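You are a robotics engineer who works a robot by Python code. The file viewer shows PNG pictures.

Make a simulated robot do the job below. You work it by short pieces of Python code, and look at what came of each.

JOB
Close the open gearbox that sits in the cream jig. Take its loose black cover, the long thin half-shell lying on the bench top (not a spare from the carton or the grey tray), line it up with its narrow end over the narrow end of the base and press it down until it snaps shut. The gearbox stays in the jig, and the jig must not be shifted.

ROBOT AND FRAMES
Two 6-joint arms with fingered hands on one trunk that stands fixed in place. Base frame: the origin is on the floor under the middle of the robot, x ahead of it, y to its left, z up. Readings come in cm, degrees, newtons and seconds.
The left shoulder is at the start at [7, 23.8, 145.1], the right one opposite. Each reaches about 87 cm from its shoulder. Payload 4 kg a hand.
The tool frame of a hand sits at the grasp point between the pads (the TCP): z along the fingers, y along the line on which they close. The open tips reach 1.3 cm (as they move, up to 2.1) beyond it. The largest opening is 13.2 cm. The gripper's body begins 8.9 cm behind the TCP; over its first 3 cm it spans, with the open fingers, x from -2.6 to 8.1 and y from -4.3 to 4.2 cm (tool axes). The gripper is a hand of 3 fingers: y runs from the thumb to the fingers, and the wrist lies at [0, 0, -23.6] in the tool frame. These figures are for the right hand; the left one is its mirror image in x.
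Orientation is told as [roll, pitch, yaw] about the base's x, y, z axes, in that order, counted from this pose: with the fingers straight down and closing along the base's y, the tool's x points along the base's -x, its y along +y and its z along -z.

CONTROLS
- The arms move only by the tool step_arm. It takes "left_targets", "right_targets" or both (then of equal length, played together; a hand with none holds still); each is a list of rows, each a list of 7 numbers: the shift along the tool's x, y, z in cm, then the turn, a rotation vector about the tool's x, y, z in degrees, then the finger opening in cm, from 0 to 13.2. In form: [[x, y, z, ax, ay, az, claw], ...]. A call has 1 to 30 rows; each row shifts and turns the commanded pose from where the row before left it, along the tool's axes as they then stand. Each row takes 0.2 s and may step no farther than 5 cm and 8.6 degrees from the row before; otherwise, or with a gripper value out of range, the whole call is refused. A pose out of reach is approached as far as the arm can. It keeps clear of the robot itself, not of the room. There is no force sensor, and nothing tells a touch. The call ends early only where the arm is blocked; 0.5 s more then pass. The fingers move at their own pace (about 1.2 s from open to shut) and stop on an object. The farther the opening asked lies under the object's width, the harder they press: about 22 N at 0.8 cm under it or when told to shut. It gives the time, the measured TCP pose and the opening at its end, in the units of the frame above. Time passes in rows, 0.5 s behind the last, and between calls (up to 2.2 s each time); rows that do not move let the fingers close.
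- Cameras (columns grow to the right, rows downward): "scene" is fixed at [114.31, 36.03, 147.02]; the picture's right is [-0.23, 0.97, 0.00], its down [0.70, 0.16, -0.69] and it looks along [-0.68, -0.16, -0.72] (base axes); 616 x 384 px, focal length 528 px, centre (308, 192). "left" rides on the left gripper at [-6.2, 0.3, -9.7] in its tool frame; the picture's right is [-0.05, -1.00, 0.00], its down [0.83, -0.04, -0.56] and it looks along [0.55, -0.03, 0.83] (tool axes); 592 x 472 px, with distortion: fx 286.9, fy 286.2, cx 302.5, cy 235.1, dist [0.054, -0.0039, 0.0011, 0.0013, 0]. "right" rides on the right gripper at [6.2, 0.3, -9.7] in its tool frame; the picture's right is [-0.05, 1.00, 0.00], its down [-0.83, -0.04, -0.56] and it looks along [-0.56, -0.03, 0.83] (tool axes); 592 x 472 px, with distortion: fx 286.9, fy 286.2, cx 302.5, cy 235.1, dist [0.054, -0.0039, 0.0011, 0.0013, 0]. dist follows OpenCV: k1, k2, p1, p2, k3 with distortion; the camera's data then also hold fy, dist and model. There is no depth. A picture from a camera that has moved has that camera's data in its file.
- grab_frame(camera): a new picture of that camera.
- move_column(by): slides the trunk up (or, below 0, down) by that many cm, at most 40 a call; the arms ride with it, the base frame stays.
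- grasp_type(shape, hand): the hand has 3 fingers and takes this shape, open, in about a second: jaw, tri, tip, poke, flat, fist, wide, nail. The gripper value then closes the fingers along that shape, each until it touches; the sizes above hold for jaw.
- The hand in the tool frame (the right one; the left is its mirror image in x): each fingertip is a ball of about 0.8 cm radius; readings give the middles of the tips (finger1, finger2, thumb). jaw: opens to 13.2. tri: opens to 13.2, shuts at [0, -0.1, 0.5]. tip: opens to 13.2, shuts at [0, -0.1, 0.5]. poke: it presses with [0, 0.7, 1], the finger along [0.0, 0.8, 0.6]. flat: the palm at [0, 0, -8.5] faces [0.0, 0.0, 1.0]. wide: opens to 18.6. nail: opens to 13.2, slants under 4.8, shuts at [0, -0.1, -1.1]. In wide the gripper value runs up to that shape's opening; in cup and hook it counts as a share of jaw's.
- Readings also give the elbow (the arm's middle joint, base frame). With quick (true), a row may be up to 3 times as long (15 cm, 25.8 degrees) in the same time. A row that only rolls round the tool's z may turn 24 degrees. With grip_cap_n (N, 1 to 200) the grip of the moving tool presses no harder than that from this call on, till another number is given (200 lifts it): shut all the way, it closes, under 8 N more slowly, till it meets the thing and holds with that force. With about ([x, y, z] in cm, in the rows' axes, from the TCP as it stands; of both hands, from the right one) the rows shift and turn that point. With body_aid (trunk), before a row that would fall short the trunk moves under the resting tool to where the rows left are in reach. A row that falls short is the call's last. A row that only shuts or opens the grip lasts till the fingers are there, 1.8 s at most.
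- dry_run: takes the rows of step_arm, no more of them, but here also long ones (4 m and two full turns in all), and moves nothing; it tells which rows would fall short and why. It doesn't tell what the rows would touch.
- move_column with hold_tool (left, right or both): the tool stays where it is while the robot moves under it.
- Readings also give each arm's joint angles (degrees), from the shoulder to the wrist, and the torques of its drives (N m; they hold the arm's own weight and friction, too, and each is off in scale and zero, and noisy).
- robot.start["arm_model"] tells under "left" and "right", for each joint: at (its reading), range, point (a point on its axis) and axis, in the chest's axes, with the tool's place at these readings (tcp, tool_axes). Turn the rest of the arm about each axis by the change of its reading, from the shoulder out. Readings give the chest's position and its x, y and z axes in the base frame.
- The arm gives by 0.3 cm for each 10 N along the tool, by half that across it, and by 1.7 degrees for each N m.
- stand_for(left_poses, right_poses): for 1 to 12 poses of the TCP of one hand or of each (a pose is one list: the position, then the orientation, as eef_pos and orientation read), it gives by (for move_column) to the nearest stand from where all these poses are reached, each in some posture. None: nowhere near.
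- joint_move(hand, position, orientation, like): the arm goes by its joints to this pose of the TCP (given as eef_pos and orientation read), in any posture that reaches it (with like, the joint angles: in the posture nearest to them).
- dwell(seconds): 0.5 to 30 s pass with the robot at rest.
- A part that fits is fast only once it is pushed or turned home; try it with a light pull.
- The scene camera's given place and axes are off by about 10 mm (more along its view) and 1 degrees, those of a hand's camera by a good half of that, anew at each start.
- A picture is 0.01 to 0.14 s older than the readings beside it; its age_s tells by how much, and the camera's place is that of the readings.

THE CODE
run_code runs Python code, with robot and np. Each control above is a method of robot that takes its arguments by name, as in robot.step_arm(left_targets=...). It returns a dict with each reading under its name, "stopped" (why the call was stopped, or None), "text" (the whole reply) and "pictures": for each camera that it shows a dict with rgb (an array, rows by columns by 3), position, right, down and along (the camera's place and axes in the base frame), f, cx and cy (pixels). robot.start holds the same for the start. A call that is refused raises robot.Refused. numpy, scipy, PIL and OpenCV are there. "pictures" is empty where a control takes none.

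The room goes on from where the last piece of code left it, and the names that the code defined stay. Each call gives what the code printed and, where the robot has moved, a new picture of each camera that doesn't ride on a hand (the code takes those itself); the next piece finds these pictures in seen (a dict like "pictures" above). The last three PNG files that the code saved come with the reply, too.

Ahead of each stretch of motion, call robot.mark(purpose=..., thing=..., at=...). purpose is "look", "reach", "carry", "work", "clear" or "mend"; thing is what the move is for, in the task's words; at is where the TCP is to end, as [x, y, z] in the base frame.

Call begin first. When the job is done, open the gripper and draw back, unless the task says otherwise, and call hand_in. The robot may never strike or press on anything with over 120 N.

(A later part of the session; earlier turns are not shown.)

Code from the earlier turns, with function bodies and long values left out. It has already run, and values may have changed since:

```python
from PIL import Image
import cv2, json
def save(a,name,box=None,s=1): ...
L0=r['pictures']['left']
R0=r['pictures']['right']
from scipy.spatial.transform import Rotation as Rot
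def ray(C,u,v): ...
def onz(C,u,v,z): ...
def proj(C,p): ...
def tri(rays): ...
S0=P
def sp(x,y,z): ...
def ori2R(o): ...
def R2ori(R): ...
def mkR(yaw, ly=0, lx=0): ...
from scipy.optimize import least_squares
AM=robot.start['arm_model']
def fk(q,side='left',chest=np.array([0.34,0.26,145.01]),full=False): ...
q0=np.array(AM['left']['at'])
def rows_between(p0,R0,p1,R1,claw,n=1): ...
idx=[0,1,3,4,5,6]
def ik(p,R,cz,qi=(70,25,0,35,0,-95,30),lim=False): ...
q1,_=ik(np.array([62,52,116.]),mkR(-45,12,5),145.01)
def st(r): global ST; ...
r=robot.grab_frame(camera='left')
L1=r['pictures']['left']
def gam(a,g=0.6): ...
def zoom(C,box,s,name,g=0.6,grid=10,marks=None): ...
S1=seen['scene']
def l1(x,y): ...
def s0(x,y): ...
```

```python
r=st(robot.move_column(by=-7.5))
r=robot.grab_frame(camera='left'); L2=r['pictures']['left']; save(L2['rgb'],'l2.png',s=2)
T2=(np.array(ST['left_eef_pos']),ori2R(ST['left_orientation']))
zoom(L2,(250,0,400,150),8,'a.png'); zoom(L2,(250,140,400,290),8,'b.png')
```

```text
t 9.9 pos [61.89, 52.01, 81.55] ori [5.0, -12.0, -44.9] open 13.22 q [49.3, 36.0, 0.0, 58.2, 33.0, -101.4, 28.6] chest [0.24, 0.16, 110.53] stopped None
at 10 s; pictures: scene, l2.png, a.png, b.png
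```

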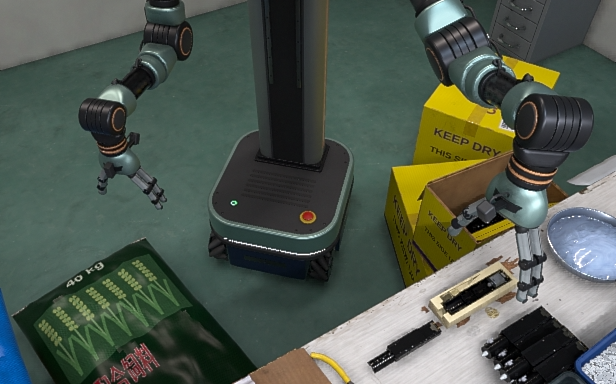

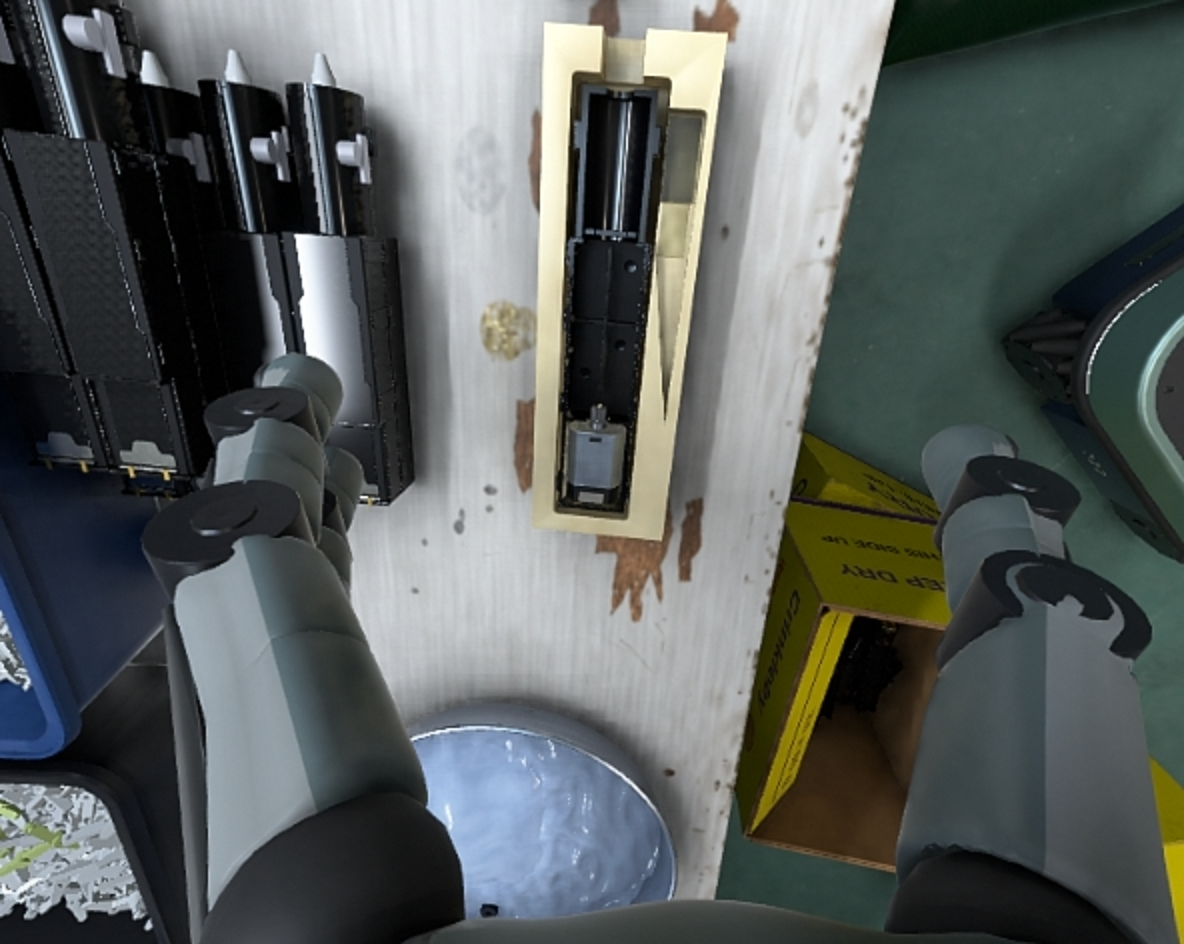

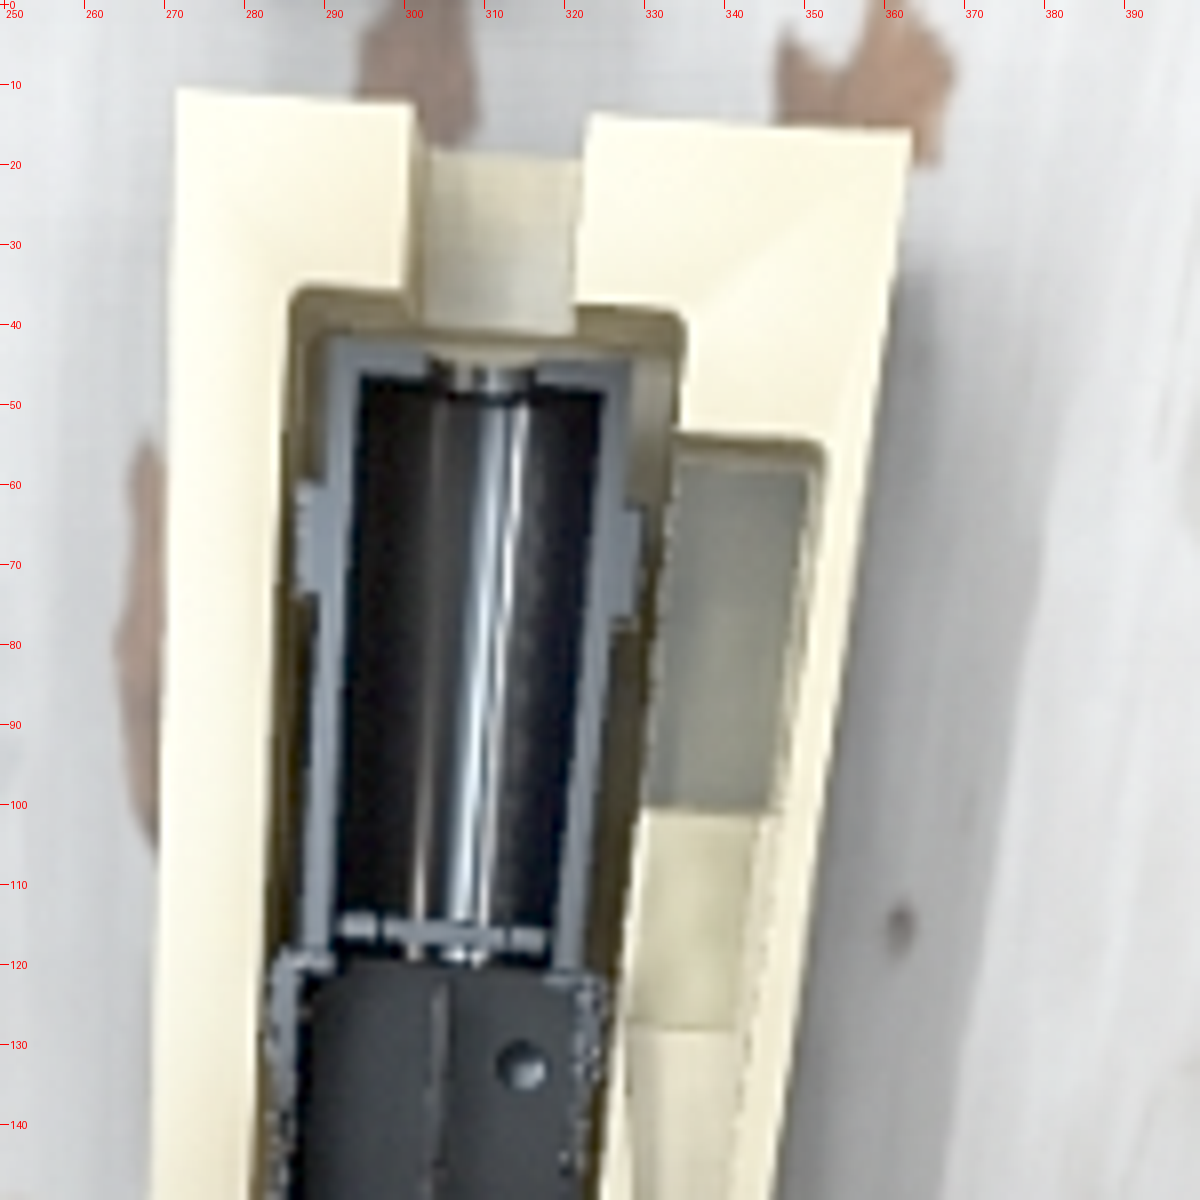

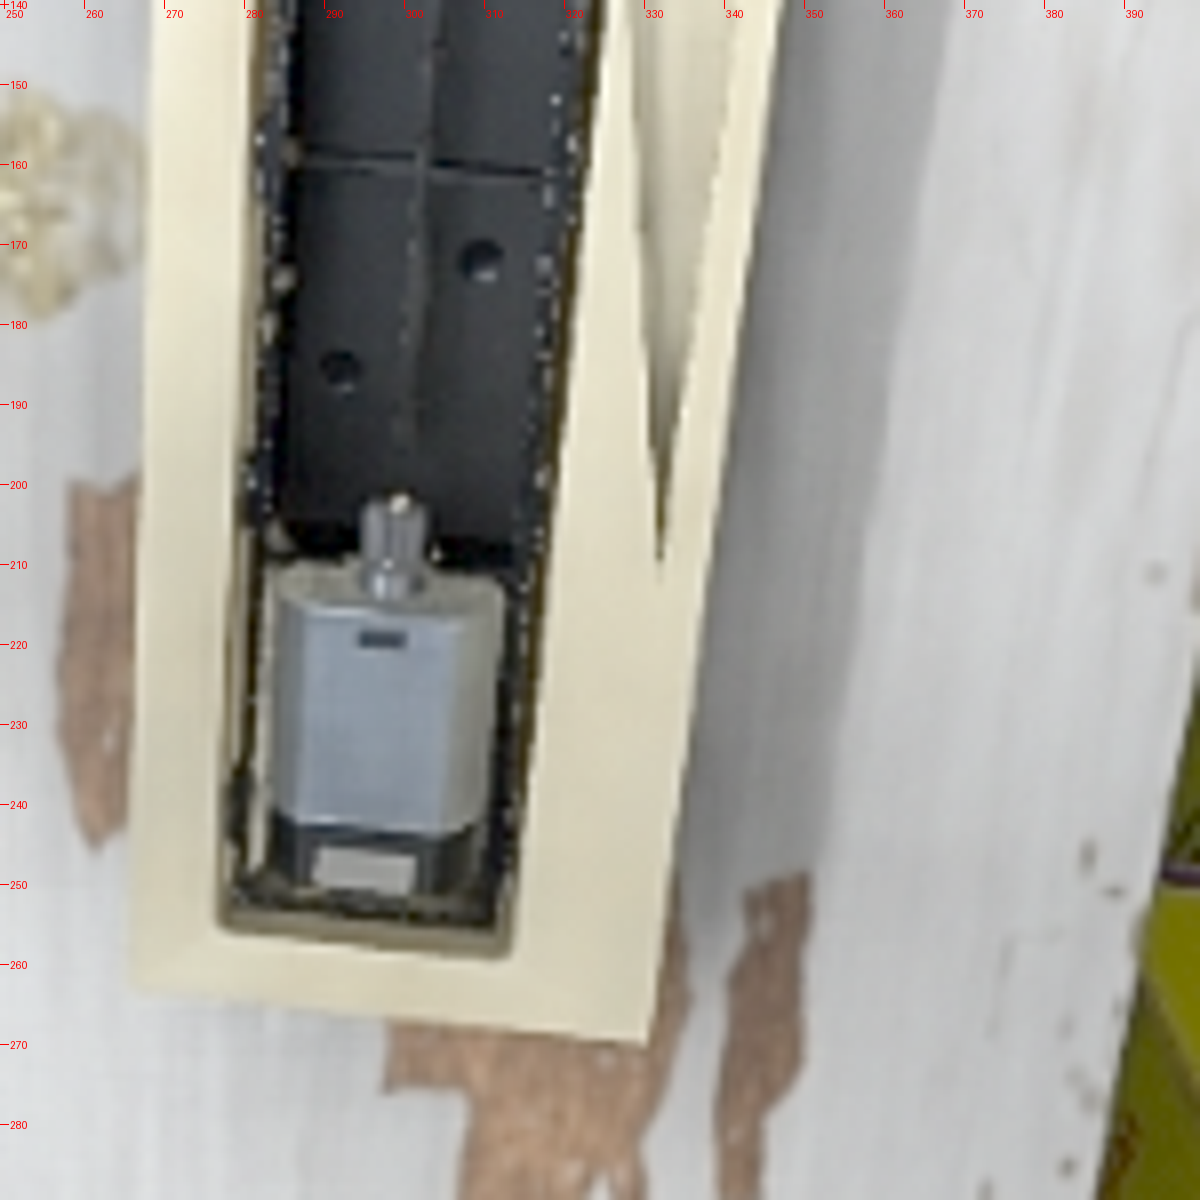

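```python
F={'j2':((288.3,44.7),(271.2,10.1)),'j1':((350.5,48.7),(363.6,15.4)),'j3':((280.3,225.5),(265.8,263.2)),'j4':((328.8,230.4),(330.4,270.2)),
'spotA':((351.5,115.5),(362,115.3)),'spotB':((263.5,214),(244.8,244.6)),'spot2':((233.6,254.5),(207.3,295.0)),'spot3':((331.7,328.9),(334.2,386)),
'bnL':((301.3,65.6),(290.7,41.7)),'bnR':((326.8,67.6),(328.3,44.3)),'mot':((304.3,191.2),(297.2,219.4)),'motBL':((296.2,208.5),(287.7,242.3)),'motBR':((310,209.8),(305.6,244)),'hole':((299.8,167.2),(291.8,185.5))}
for k,(a,b) in F.items(): print(k,tri([ray(L1,*a),ray(L2,*b)]))
def ortho(C,z,c,ang,L=(-10,10),W=(-4,4),s=40):
    e=np.array([np.cos(np.radians(ang)),np.sin(np.radians(ang)),0]); n=np.array([-e[1],e[0],0])
    a=np.arange(L[0],L[1],1/s); b=np.arange(W[1],W[0],-1/s)
    A,B=np.meshgrid(a,b); Pn=np.array([c[0],c[1],z])+A[...,None]*e+B[...,None]*n
    uv=proj(C,Pn.reshape(-1,3)).reshape(*A.shape,2).astype(np.float32)
    return cv2.remap(C['rgb'],uv[...,0],uv[...,1],cv2.INTER_CUBIC)
def hp(im,s=6):
    g=im.astype(np.float32).mean(2); return cv2.GaussianBlur(g,(0,0),1)-cv2.GaussianBlur(g,(0,0),s)
for c,L,W in [((56,58),(0,6),(-5,3)),((65.5,54.2),(-7,8),(-1.5,.6)),((61,49),(-6,8),(0,1.5))]:
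    out=[]
    for z in np.arange(73,76.6,.1):
        a=hp(ortho(L1,z,c,135,L,W,20));b=hp(ortho(L2,z,c,135,L,W,20))
        out.append((np.corrcoef(a.ravel(),b.ravel())[0,1],z))
    print(c,max(out))
```

```text
j2 (array([70.31, 47.54, 74.06]), [0.05555217132396035, 0.055552171323962264])
j1 (array([66.75, 44.53, 75.71]), [0.06908006258567596, 0.06908006258570935])
j3 (array([60.04, 57.61, 74.9 ]), [0.10153477552689337, 0.10153477552687322])
j4 (array([56.99, 54.33, 75.36]), [0.07627049032602101, 0.07627049032599498])
spotA (array([63.41, 47.21, 77.52]), [0.00568057954664516, 0.0056805795466599775])
spotB (array([61.65, 58.95, 72.56]), [0.08915318538924469, 0.08915318538925358])
spot2 (array([60.46, 64.42, 72.86]), [0.096823282969657, 0.09682328296964073])
spot3 (array([46.95, 62.03, 73.27]), [0.09967015030368172, 0.09967015030364547])
bnL (array([68.65, 47.67, 74.  ]), [0.05999056097303318, 0.05999056097303457])
bnR (array([67.03, 46.41, 75.34]), [0.07584078065944978, 0.07584078065944252])
mot (array([61.12, 53.7 , 75.3 ]), [0.08924274269818304, 0.08924274269818688])
motBL (array([60.37, 55.24, 75.31]), [0.13399892150001594, 0.13399892149999382])
motBR (array([59.56, 54.34, 75.51]), [0.103867298372487, 0.1038672983725011])
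hole (array([62.78, 53.01, 73.04]), [0.09698467927305904, 0.09698467927305843])
(56, 58) (np.float64(0.5351224170945296), np.float64(75.29999999999987))
(65.5, 54.2) (np.float64(0.5189206375263606), np.float64(73.0))
(61, 49) (np.float64(0.8889457977542657), np.float64(76.3999999999998))
at 10 s; pictures: none, as the robot has not moved
```

```python
def scalez(keys):
    best=[]
    for z in np.arange(70,79,.02):
        A=np.array([onz(L1,*F[k][0],z) for k in keys]);B=np.array([onz(L2,*F[k][1],z) for k in keys])
        d=A-B; best.append((np.abs(d-d.mean(0)).mean(),z,d.mean(0)))
    return min(best,key=lambda t:t[0])
print(scalez(['j1','j2','j3','j4']),scalez(['spotA','spotB','spot2','spot3']))
for z in (75,75.5,76):
    J=np.array([onz(L2,*F[k][1],z) for k in ['j1','j2','j3','j4']]);print(z,J.round(2).tolist(),[np.linalg.norm(J[i]-J[(i+1)%4]).round(2) for i in range(4)])
for z in (73,74,75):
    print(z,onz(L1,289.3,25.5,z+.8),onz(L1,319.2,26.8,z+.8))
```

```text
(np.float64(0.009978508897752944), np.float64(75.11999999999898), array([0.12, 0.11, 0.  ])) (np.float64(0.011078572231816075), np.float64(73.17999999999937), array([0.14, 0.13, 0.  ]))
75 [[66.79, 44.32, 75.0], [70.0, 47.54, 75.0], [59.98, 57.51, 75.0], [56.79, 54.39, 75.0]] [np.float64(4.54), np.float64(14.14), np.float64(4.47), np.float64(14.19)]
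75.5 [[66.72, 44.45, 75.5], [69.84, 47.57, 75.5], [60.1, 57.26, 75.5], [57.0, 54.22, 75.5]] [np.float64(4.41), np.float64(13.73), np.float64(4.34), np.float64(13.78)]
76 [[66.65, 44.57, 76.0], [69.67, 47.61, 76.0], [60.23, 57.01, 76.0], [57.22, 54.06, 76.0]] [np.float64(4.28), np.float64(13.33), np.float64(4.21), np.float64(13.38)]
73 [71.21 46.73 73.8 ] [69.65 45.12 73.8 ]
74 [70.95 46.81 74.8 ] [69.44 45.26 74.8 ]
75 [70.68 46.89 75.8 ] [69.24 45.41 75.8 ]
at 10 s; pictures: none, as the robot has not moved
```

```python
zoom(L2,(130,100,230,265),7,'a.png',g=0.45)
S_all=[S0['rgb'],S1['rgb'],seen['scene']['rgb']]
for i in range(8): S_all.append(robot.grab_frame(camera='scene')['pictures']['scene']['rgb'])
Sm=np.mean(S_all,0).astype(np.uint8)
zoom(Sm,(360,310,460,380),13,'b.png',g=0.45)
zoom(Sm,(420,255,530,335),12,'c.png',g=0.55)
```

```text
at 10 s; pictures: a.png, b.png, c.png
```

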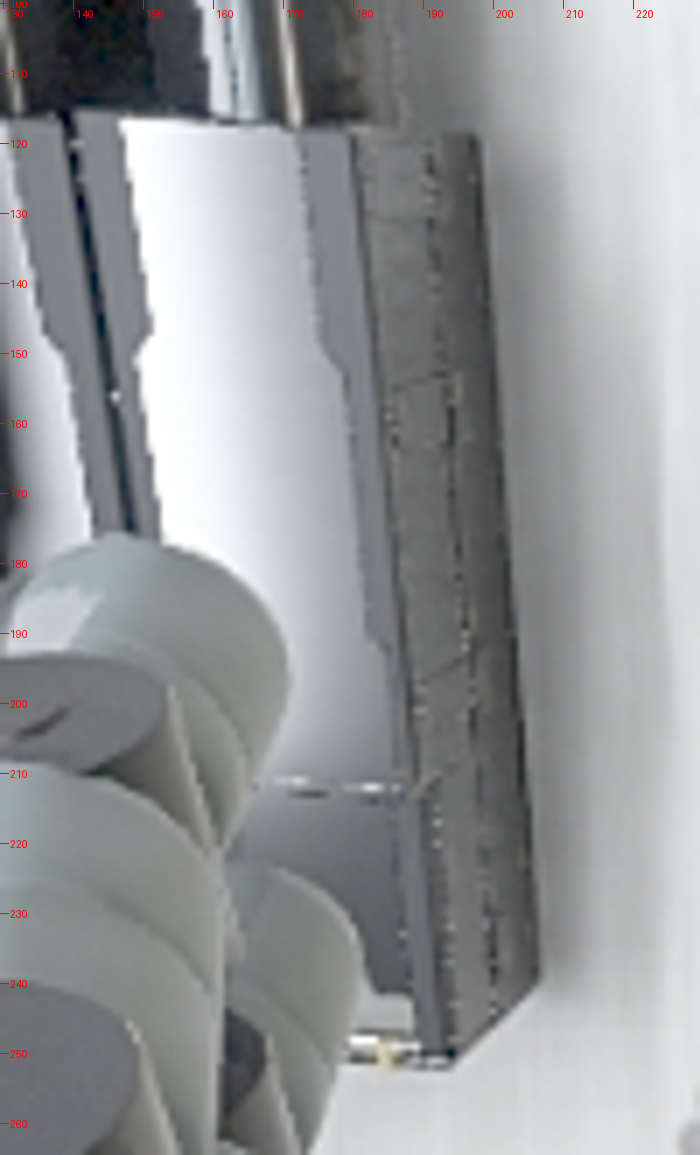

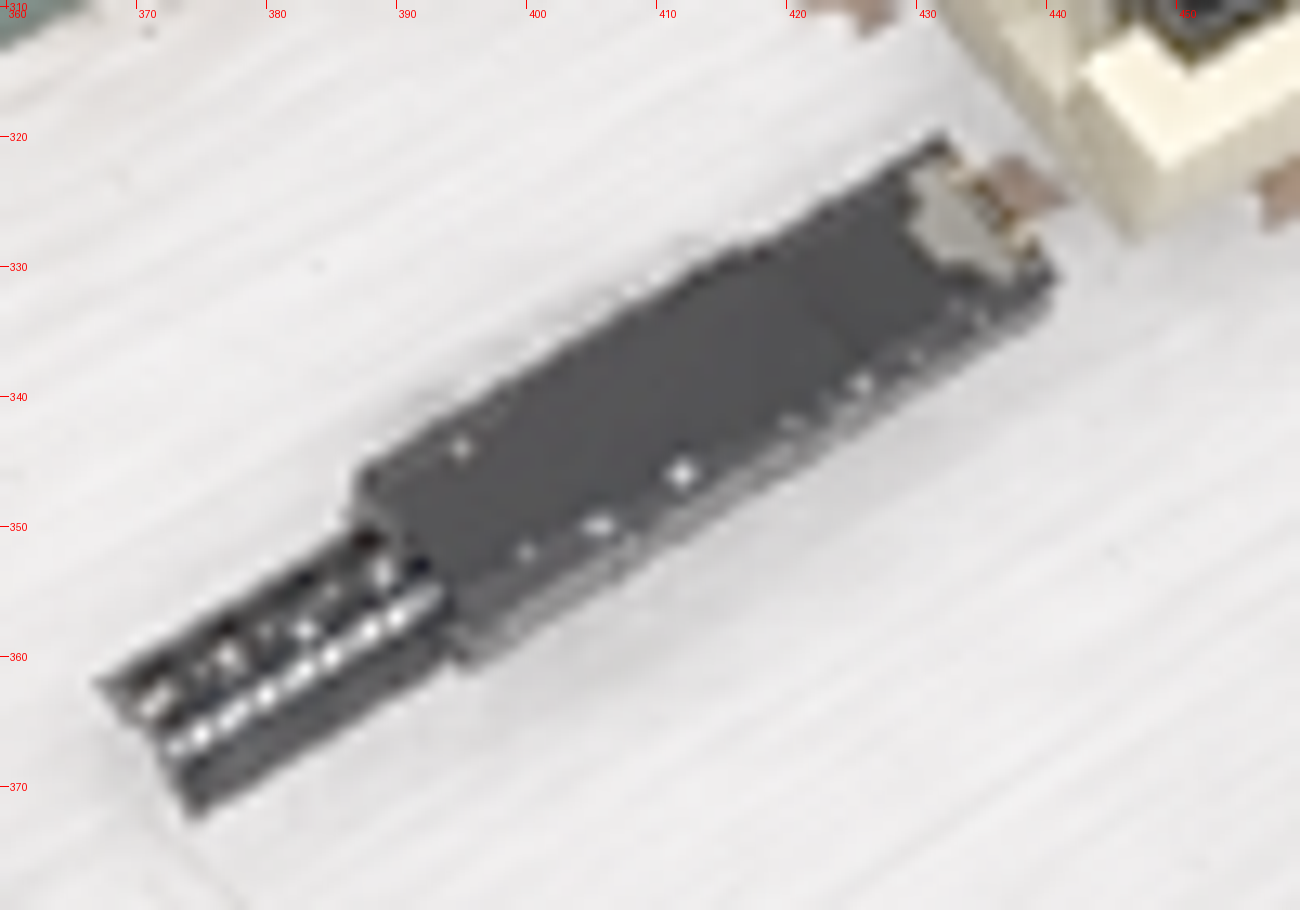

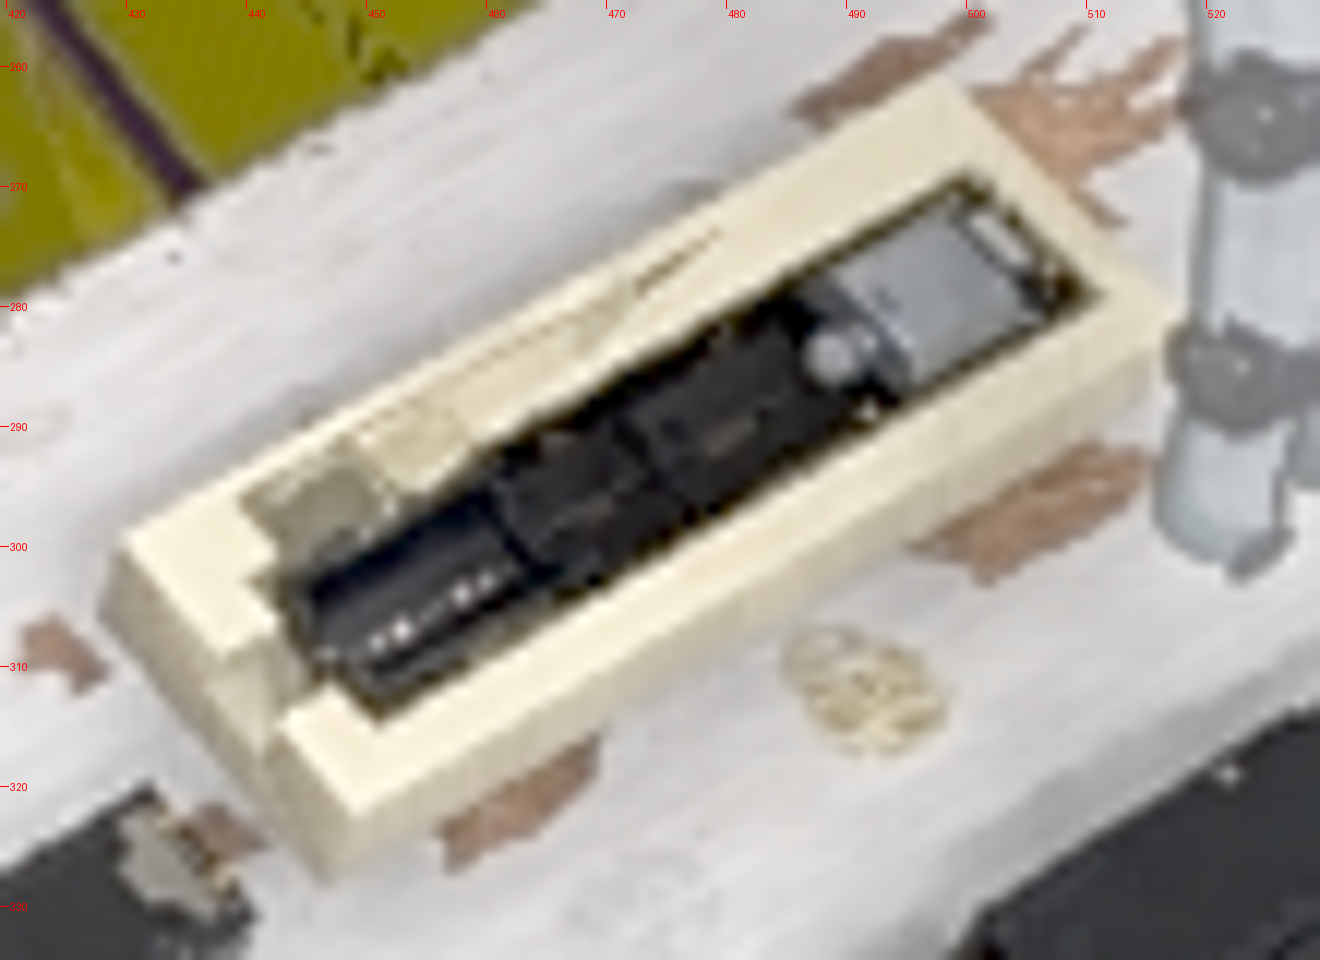

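```python
def height(C,bot,top,zb):
    b=onz(C,*bot,zb); o,d=ray(C,*top)
    p,res=tri([(b,np.array([0,0,1.])),(o,d)]); return round(p[2]-zb,2),np.round(res[0],2),b
print('closed wide end',height(L2,(206.7,239.2),(194,252),73.1))
print('closed seam',height(L2,(206.7,239.2),(200.7,245),73.1))
print('closed step',height(L2,(198,118.5),(180,118.3),73.1), height(L2,(198,118.5),(190.8,118.4),73.1))
print('jig',height(S0,(446.7,328.2),(449.2,322.3),73.1),height(S0,(427.7,305.5),(430,299.5),73.1))
print('cover step',height(S0,(385.8,350.3),(387.2,345.5),73.1),height(S0,(395.3,361.3),(396,356.3),73.1))
print('cover end',height(S0,(440,333.8),(441,330.5),73.1))
for k in [(366.5,362),(374.5,372.7),(395.3,361.3),(440,333.8),(446.7,328.2),(427.7,305.5)]: print(k,onz(S0,*k,73.1))
```

```text
closed wide end (np.float64(2.25), np.float64(0.01), array([63.78, 60.57, 73.1 ]))
closed seam (np.float64(1.1), np.float64(0.0), array([63.78, 60.57, 73.1 ]))
closed step (np.float64(2.43), np.float64(0.01), array([69.74, 54.71, 73.1 ])) (np.float64(1.05), np.float64(0.0), array([69.74, 54.71, 73.1 ]))
jig (np.float64(1.81), np.float64(0.02), array([68.77, 47.6 , 73.1 ])) (np.float64(1.81), np.float64(0.04), array([65.33, 44.41, 73.1 ]))
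cover step (np.float64(1.52), np.float64(0.02), array([74.62, 38.83, 73.1 ])) (np.float64(1.53), np.float64(0.04), array([76.06, 40.43, 73.1 ]))
cover end (np.float64(0.99), np.float64(0.01), array([69.98, 46.63, 73.1 ]))
(366.5, 362) [77.14 36.28 73.1 ]
(374.5, 372.7) [78.52 37.67 73.1 ]
(395.3, 361.3) [76.06 40.43 73.1 ]
(440, 333.8) [69.98 46.63 73.1 ]
(446.7, 328.2) [68.77 47.6  73.1 ]
(427.7, 305.5) [65.33 44.41 73.1 ]
at 10 s; pictures: none, as the robot has not moved
```

```python
CMD=[np.array([62,52,81.5]),ori2R([5,-12,-45]),13.2]
def path_rows(wps,start=None):
    # wps: list of (p,R,claw,n,ease)
    p0,R0,c0=start or CMD; rows=[]; pc,Rc=p0.copy(),R0.copy()
    for p1,R1,c1,n,ease in wps:
        p1=np.array(p1,float); rv=Rot.from_matrix(R0.T@R1).as_rotvec()
        for i in range(1,n+1):
            t=i/n; s={'io':.5-.5*np.cos(np.pi*t),'i':1-np.cos(np.pi*t/2),'o':np.sin(np.pi*t/2),'l':t}[ease]
            p=p0+(p1-p0)*s; R=R0@Rot.from_rotvec(rv*s).as_matrix()
            rows.append([*map(float,Rc.T@(p-pc)),*map(float,np.degrees(Rot.from_matrix(Rc.T@R).as_rotvec())),float(c0+(c1-c0)*t)])
            pc,Rc=p,R
        p0,R0,c0=p1,R1,c1
    return rows,[p0,R0,c0]
def go(wps,dry=False,**kw):
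    global CMD
    rows,end=path_rows(wps)
    if dry: print(robot.dry_run(left_targets=rows)['text']); return
    r=st(robot.step_arm(left_targets=rows,**kw)); CMD=end
    print(' cmd',CMD[0],R2ori(CMD[1]),'tips',r['left_fingertips'],'tq',r['left_joint torques']); return r
def snap(name=None,n=4):
    ims=[robot.grab_frame(camera='left')['pictures']['left'] for i in range(n)]
    C=dict(ims[-1]); C['rgb']=np.mean([c['rgb'] for c in ims],0).round().astype(np.uint8)
    C['tcp']=np.array(ST['left_eef_pos']); C['R']=ori2R(ST['left_orientation']); C['cmd']=[CMD[0].copy(),CMD[1].copy()]; C['tips']=np.array(ST['left_fingertips'])
    if name: save(gam(C['rgb'],.75),name,s=2)
    return C
L2=snap(n=6)
Rg=mkR(-45,20,6)
w=[((71.3,44.9,81),Rg,5.0,7,'io')]
go(w,dry=True)
print(ik(np.array([71.3,44.9,81]),Rg,110.5),ik(np.array([71.3,44.9,81]),Rg,100.5),ik(np.array([73.4,43,75]),Rg,100.5),ik(np.array([62.1,54.1,80]),Rg,100.5))
```

```text
every row is in reach
left fingertips at the last pose, as now bent (base frame): [[77.3, 49.4, 81.7], [75.7, 51.0, 80.8], [66.3, 39.4, 79.9]]
(array([ 63.38,  24.76,   0.  ,  34.97,  26.48, -86.34,  26.57]), 9.352477004007228e-12) (array([ 71.64,  25.18,   0.  ,  38.18,  23.99, -97.06,  28.94]), 4.693131539851526e-13) (array([ 72.6 ,  21.95,   0.  ,  26.02,  21.89, -85.68,  26.89]), 8.588950403244651e-10) (array([  55.51,   41.66,    0.  ,   57.75,   42.02, -104.32,   28.51]), 2.8735283698284726e-09)
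at 10 s; pictures: scene
```

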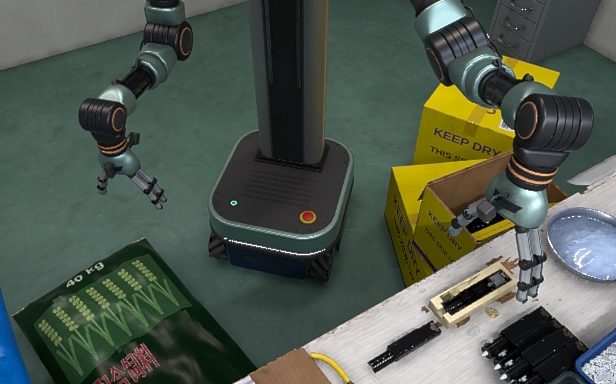

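```python
robot.mark(purpose='reach',thing='loose black cover',at=[73.4,43,75])
go(w)
L3a=snap()
r=st(robot.move_column(by=-10,hold_tool='left'))
L3=snap('l3.png')
zoom(L3,(240,0,380,130),8,'a.png',g=.5); zoom(L3,(240,110,380,240),8,'b.png',g=.5)
```

```text
t 12.6 pos [71.36, 44.98, 80.86] ori [6.1, -19.9, -44.9] open 4.83 q [62.8, 25.0, 0.0, 36.6, 26.7, -87.0, 27.1] chest [0.29, 0.15, 110.53] stopped None
 cmd [71.3 44.9 81. ] [  6. -20. -45.] tips [[-1.17, 3.14, 0.56], [1.22, 3.36, 0.55], [-0.07, -3.31, 0.35]] tq [16.36, 4.1, 0.0, 5.88, 0.21, 0.33, -0.07]
t 14.7 pos [71.27, 44.88, 80.89] ori [6.0, -19.9, -44.9] open 5.06 q [71.3, 25.3, 0.0, 39.5, 24.1, -97.7, 29.4] chest [0.25, 0.09, 100.56] stopped None
at 15 s; pictures: scene, l3.png, a.png, b.png
```

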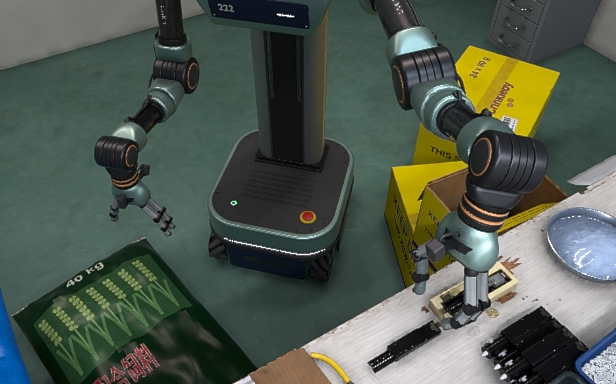

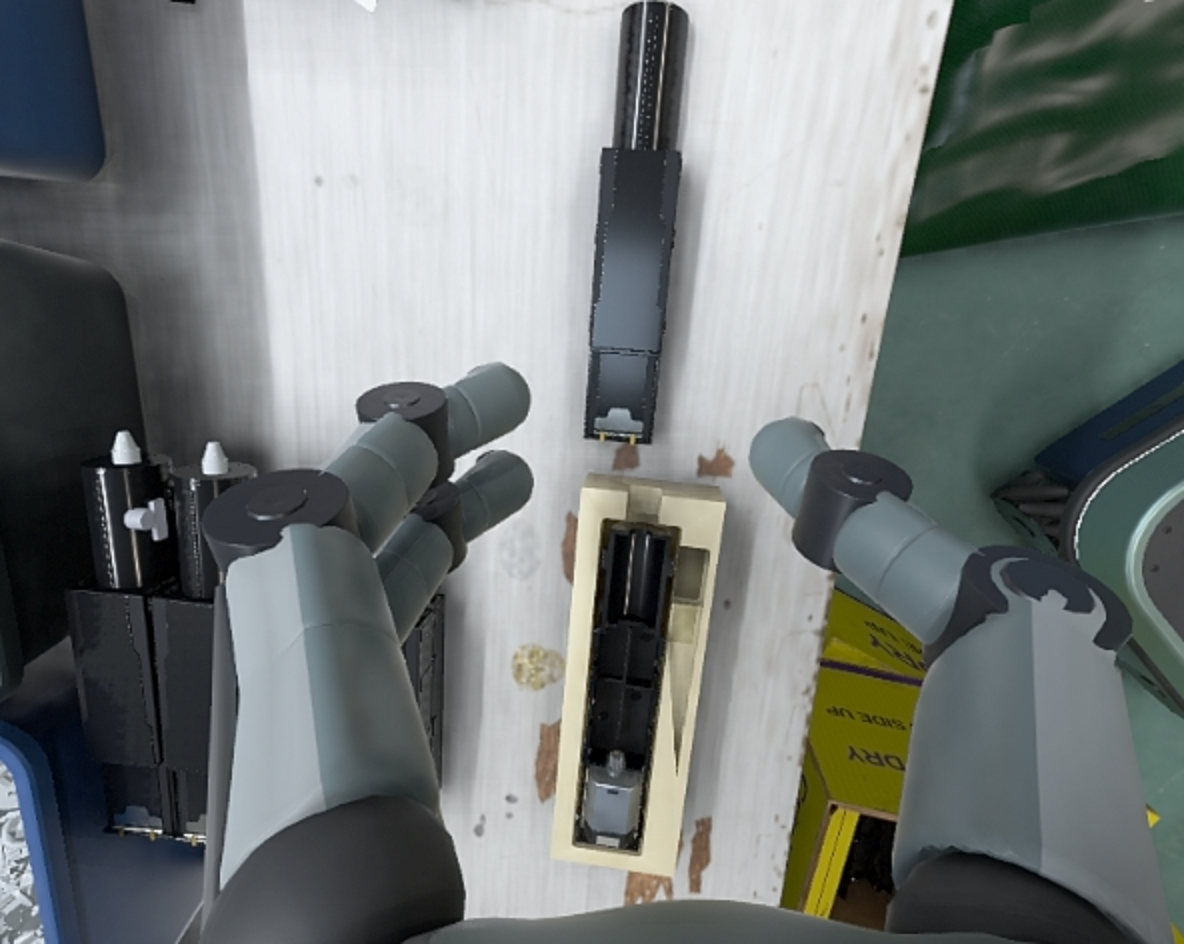

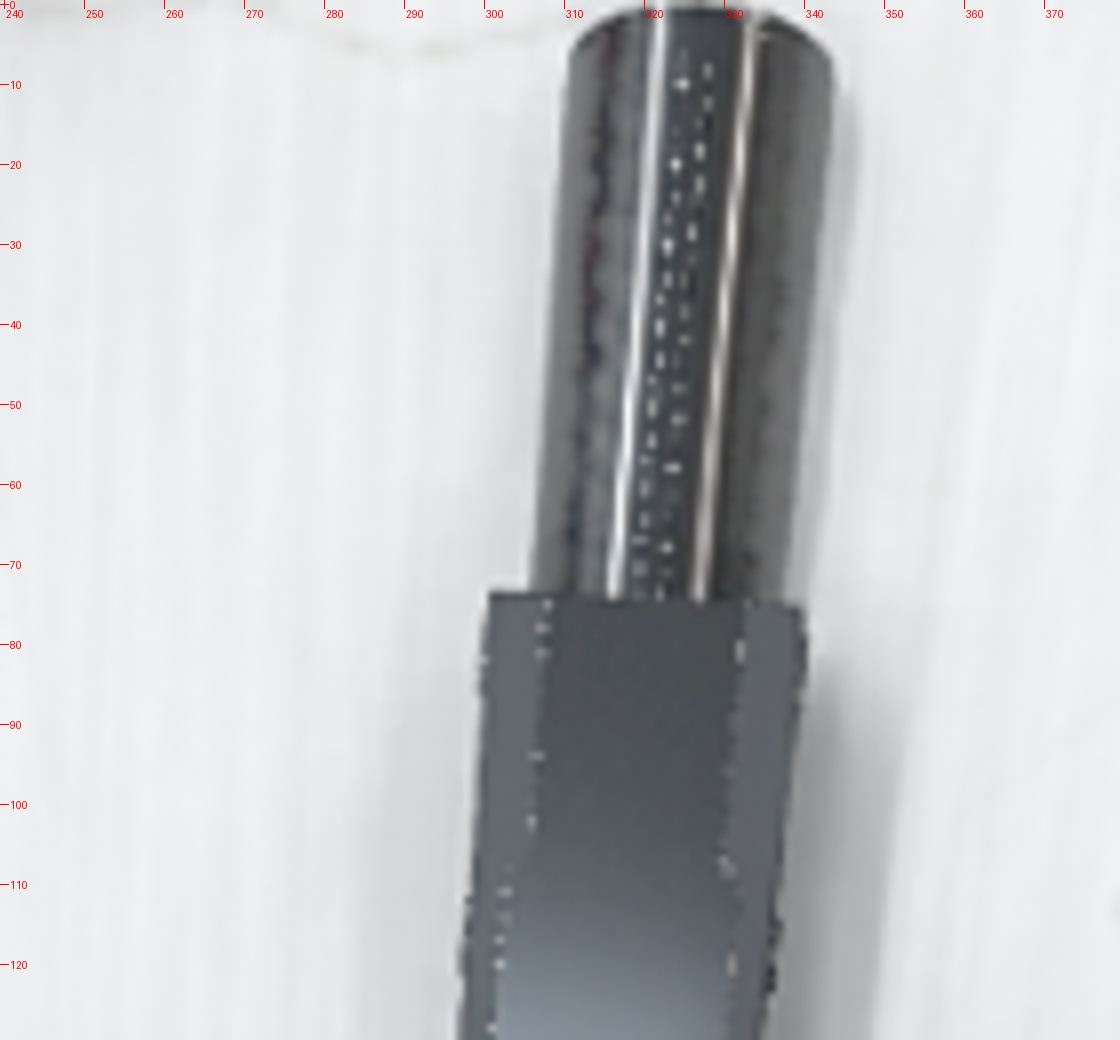

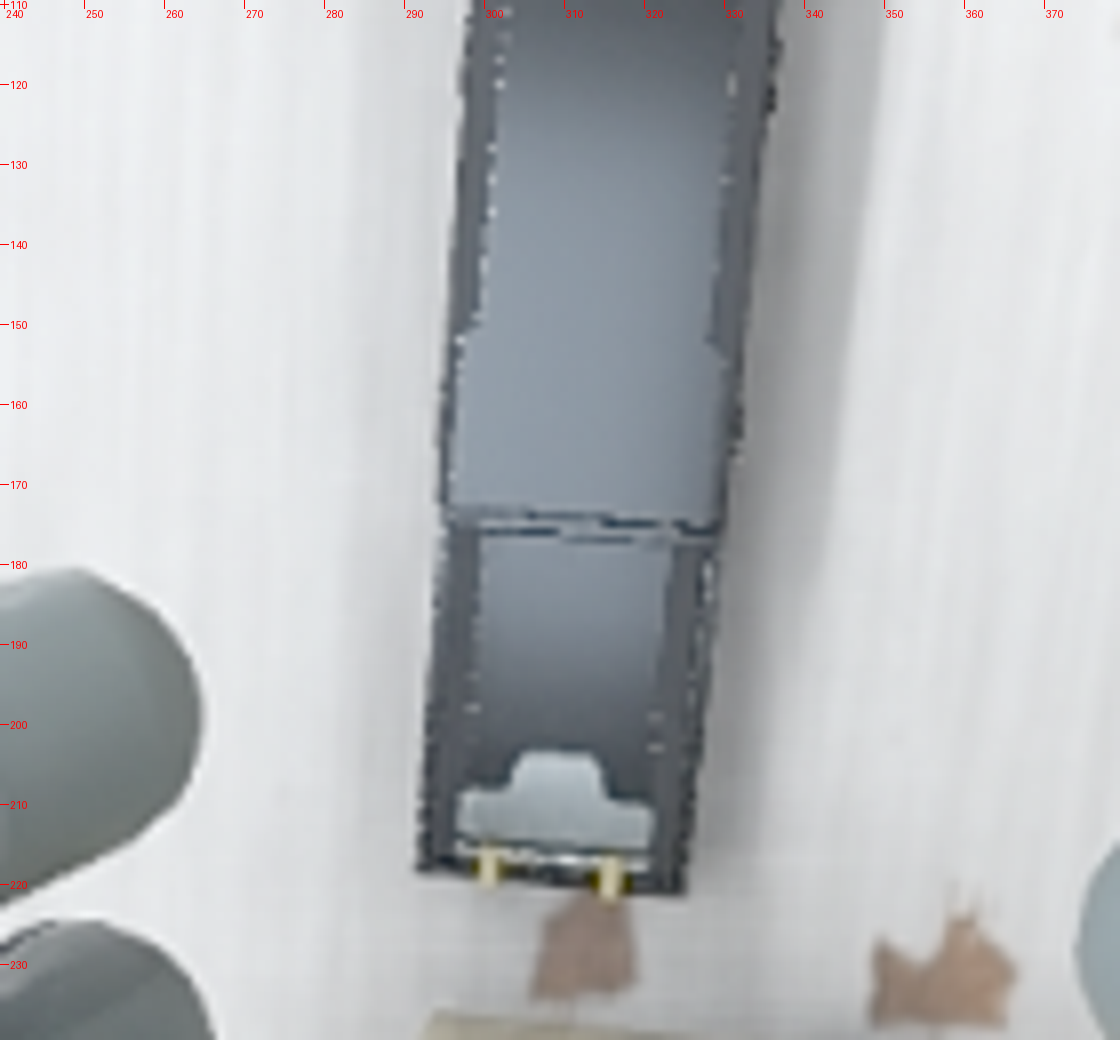

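```python
zoom(L3,(260,220,390,340),9,'a.png',g=.6); zoom(L3,(230,330,370,455),8,'b.png',g=.6)
def toolpts(C,pts): return C['tcp']+np.array(pts)@C['R'].T
def ballmarks(C,tips,r=0.8,Cc=None):
    Cc=Cc or C; out=[]
    for t in toolpts(C,tips):
        d=t-Cc['position']; D=np.linalg.norm(d); d/=D; a=np.cross(d,[0,1,0]);a/=np.linalg.norm(a);b=np.cross(d,a)
        th=np.linspace(0,2*np.pi,60); rr=r*np.sqrt(1-r*r/D/D)
        out.append((proj(Cc,t-d*r*r/D+rr*(np.cos(th)[:,None]*a+np.sin(th)[:,None]*b)),(255,0,0)))
    return out
print(L3['tips'],L2['tips'])
zoom(L3,(200,160,440,290),6,'c.png',marks=ballmarks(L3,L3['tips']))
for C in (L2,L3): print(C['R'].T@(C['position']-C['tcp']),C['R'].T@C['right'],C['R'].T@C['along'])
```

```text
[[-1.19  3.25  0.45]
 [ 1.22  3.36  0.55]
 [-0.07 -3.31  0.35]] [[-1.18  7.41  0.5 ]
 [ 1.16  7.46  0.46]
 [ 0.04 -7.51  0.41]]
[-6.27  0.2  -9.87] [-0.05 -1.    0.  ] [ 0.56 -0.03  0.83]
[-6.17  0.28 -9.87] [-0.05 -1.    0.  ] [ 0.55 -0.03  0.83]
at 15 s; pictures: a.png, b.png, c.png
```

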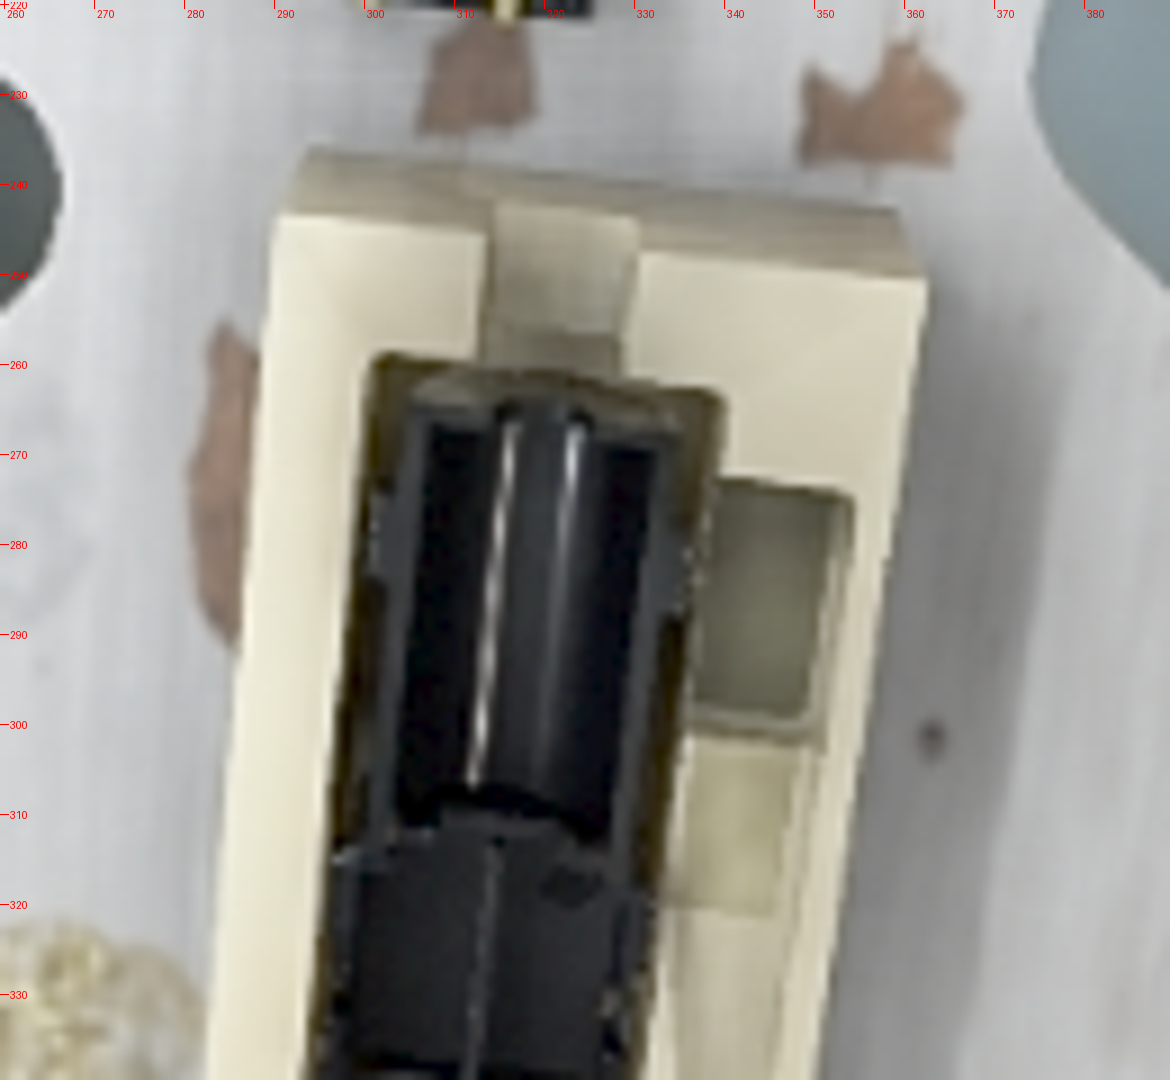

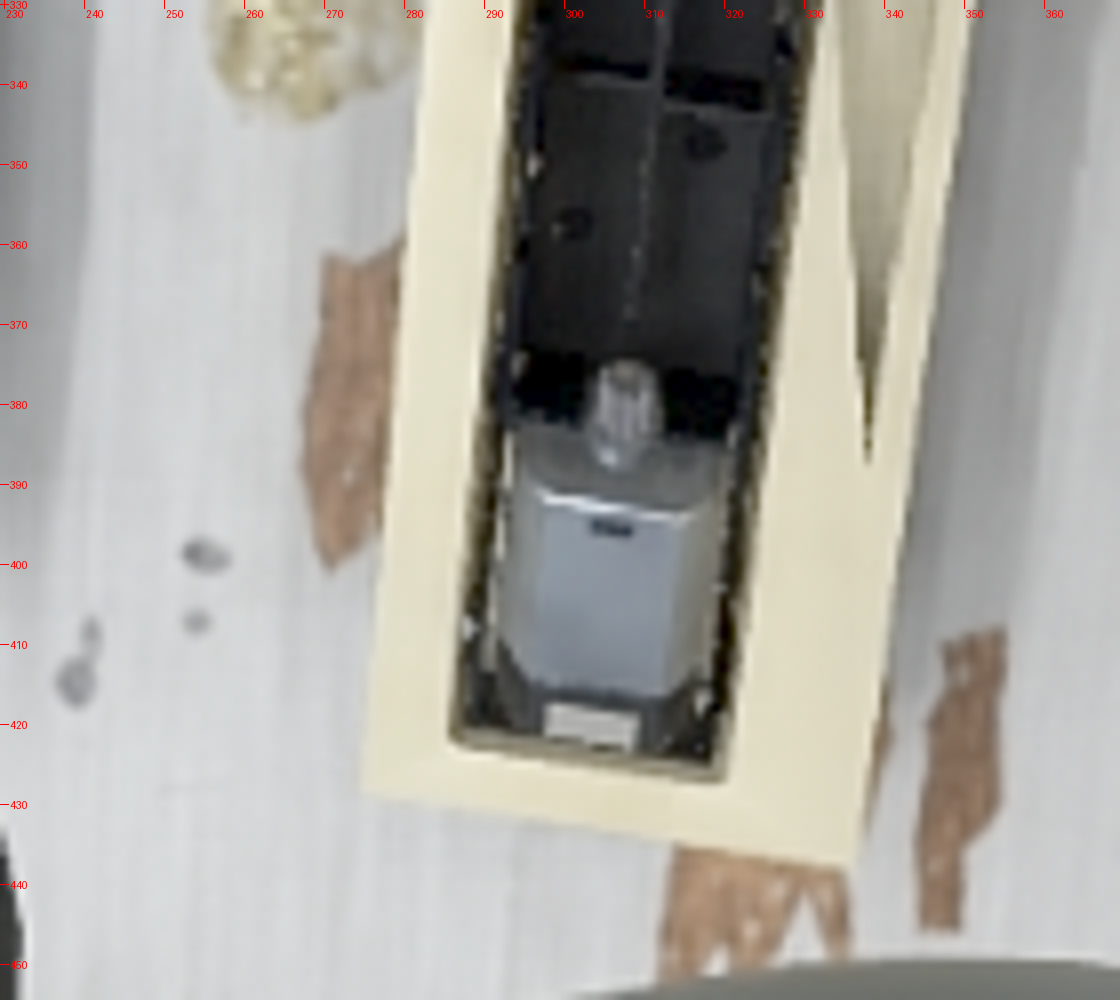

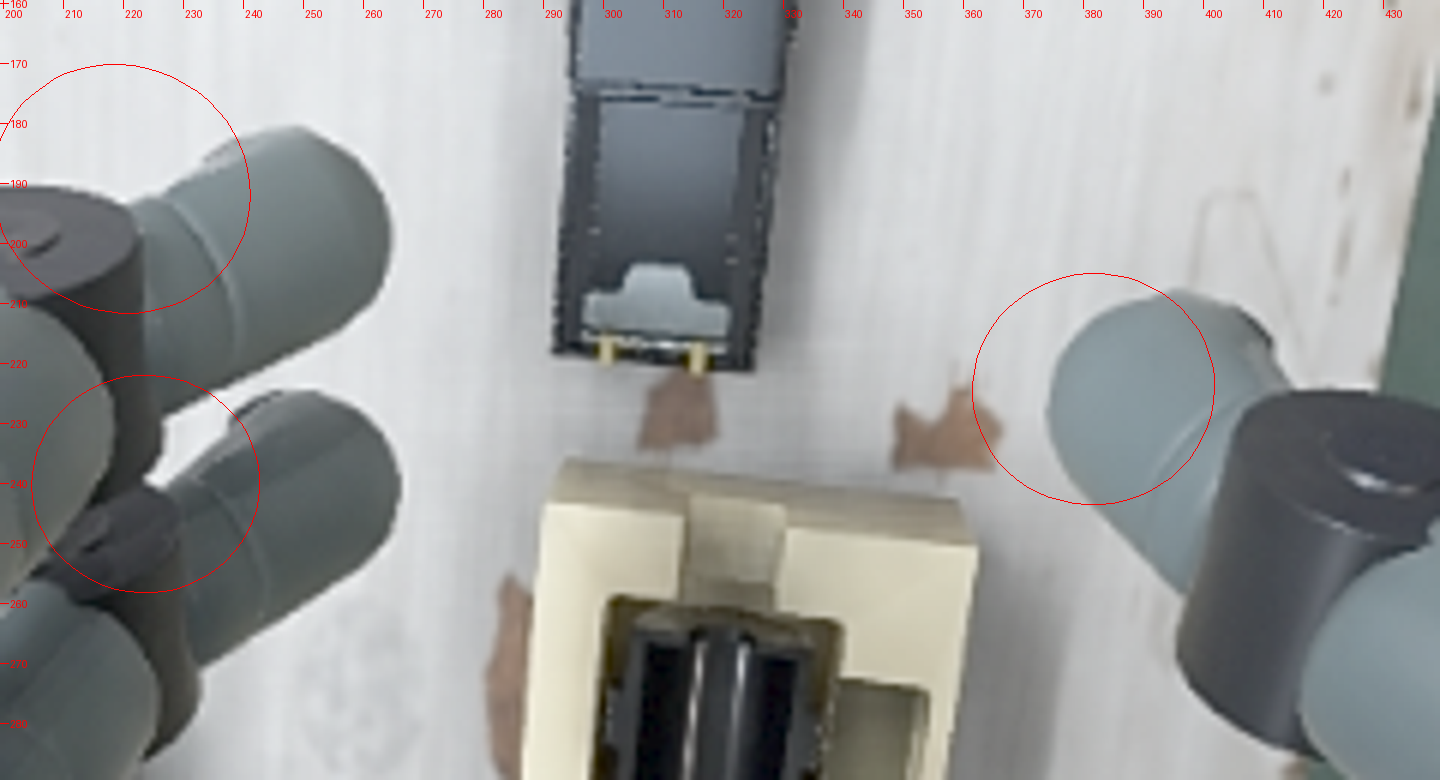

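```python
zoom(L2,(70,150,220,290),7,'a.png',marks=ballmarks(L2,L2['tips']))
zoom(L2,(420,180,570,320),7,'b.png',marks=ballmarks(L2,L2['tips']))
S3=dict(seen['scene']); S3['rgb']=np.mean([robot.grab_frame(camera='scene')['pictures']['scene']['rgb'] for i in range(4)],0).astype(np.uint8)
zoom(S3,(400,220,520,350),9,'c.png',marks=ballmarks(L3,L3['tips'],Cc=S3))
print(proj(L2,toolpts(L2,L2['tips'])),proj(L3,toolpts(L3,L3['tips'])))
```

```text
[[108.   186.77]
 [124.35 237.54]
 [478.59 231.85]] [[220.25 191.22]
 [224.16 240.15]
 [381.35 224.41]]
at 15 s; pictures: a.png, b.png, c.png
```

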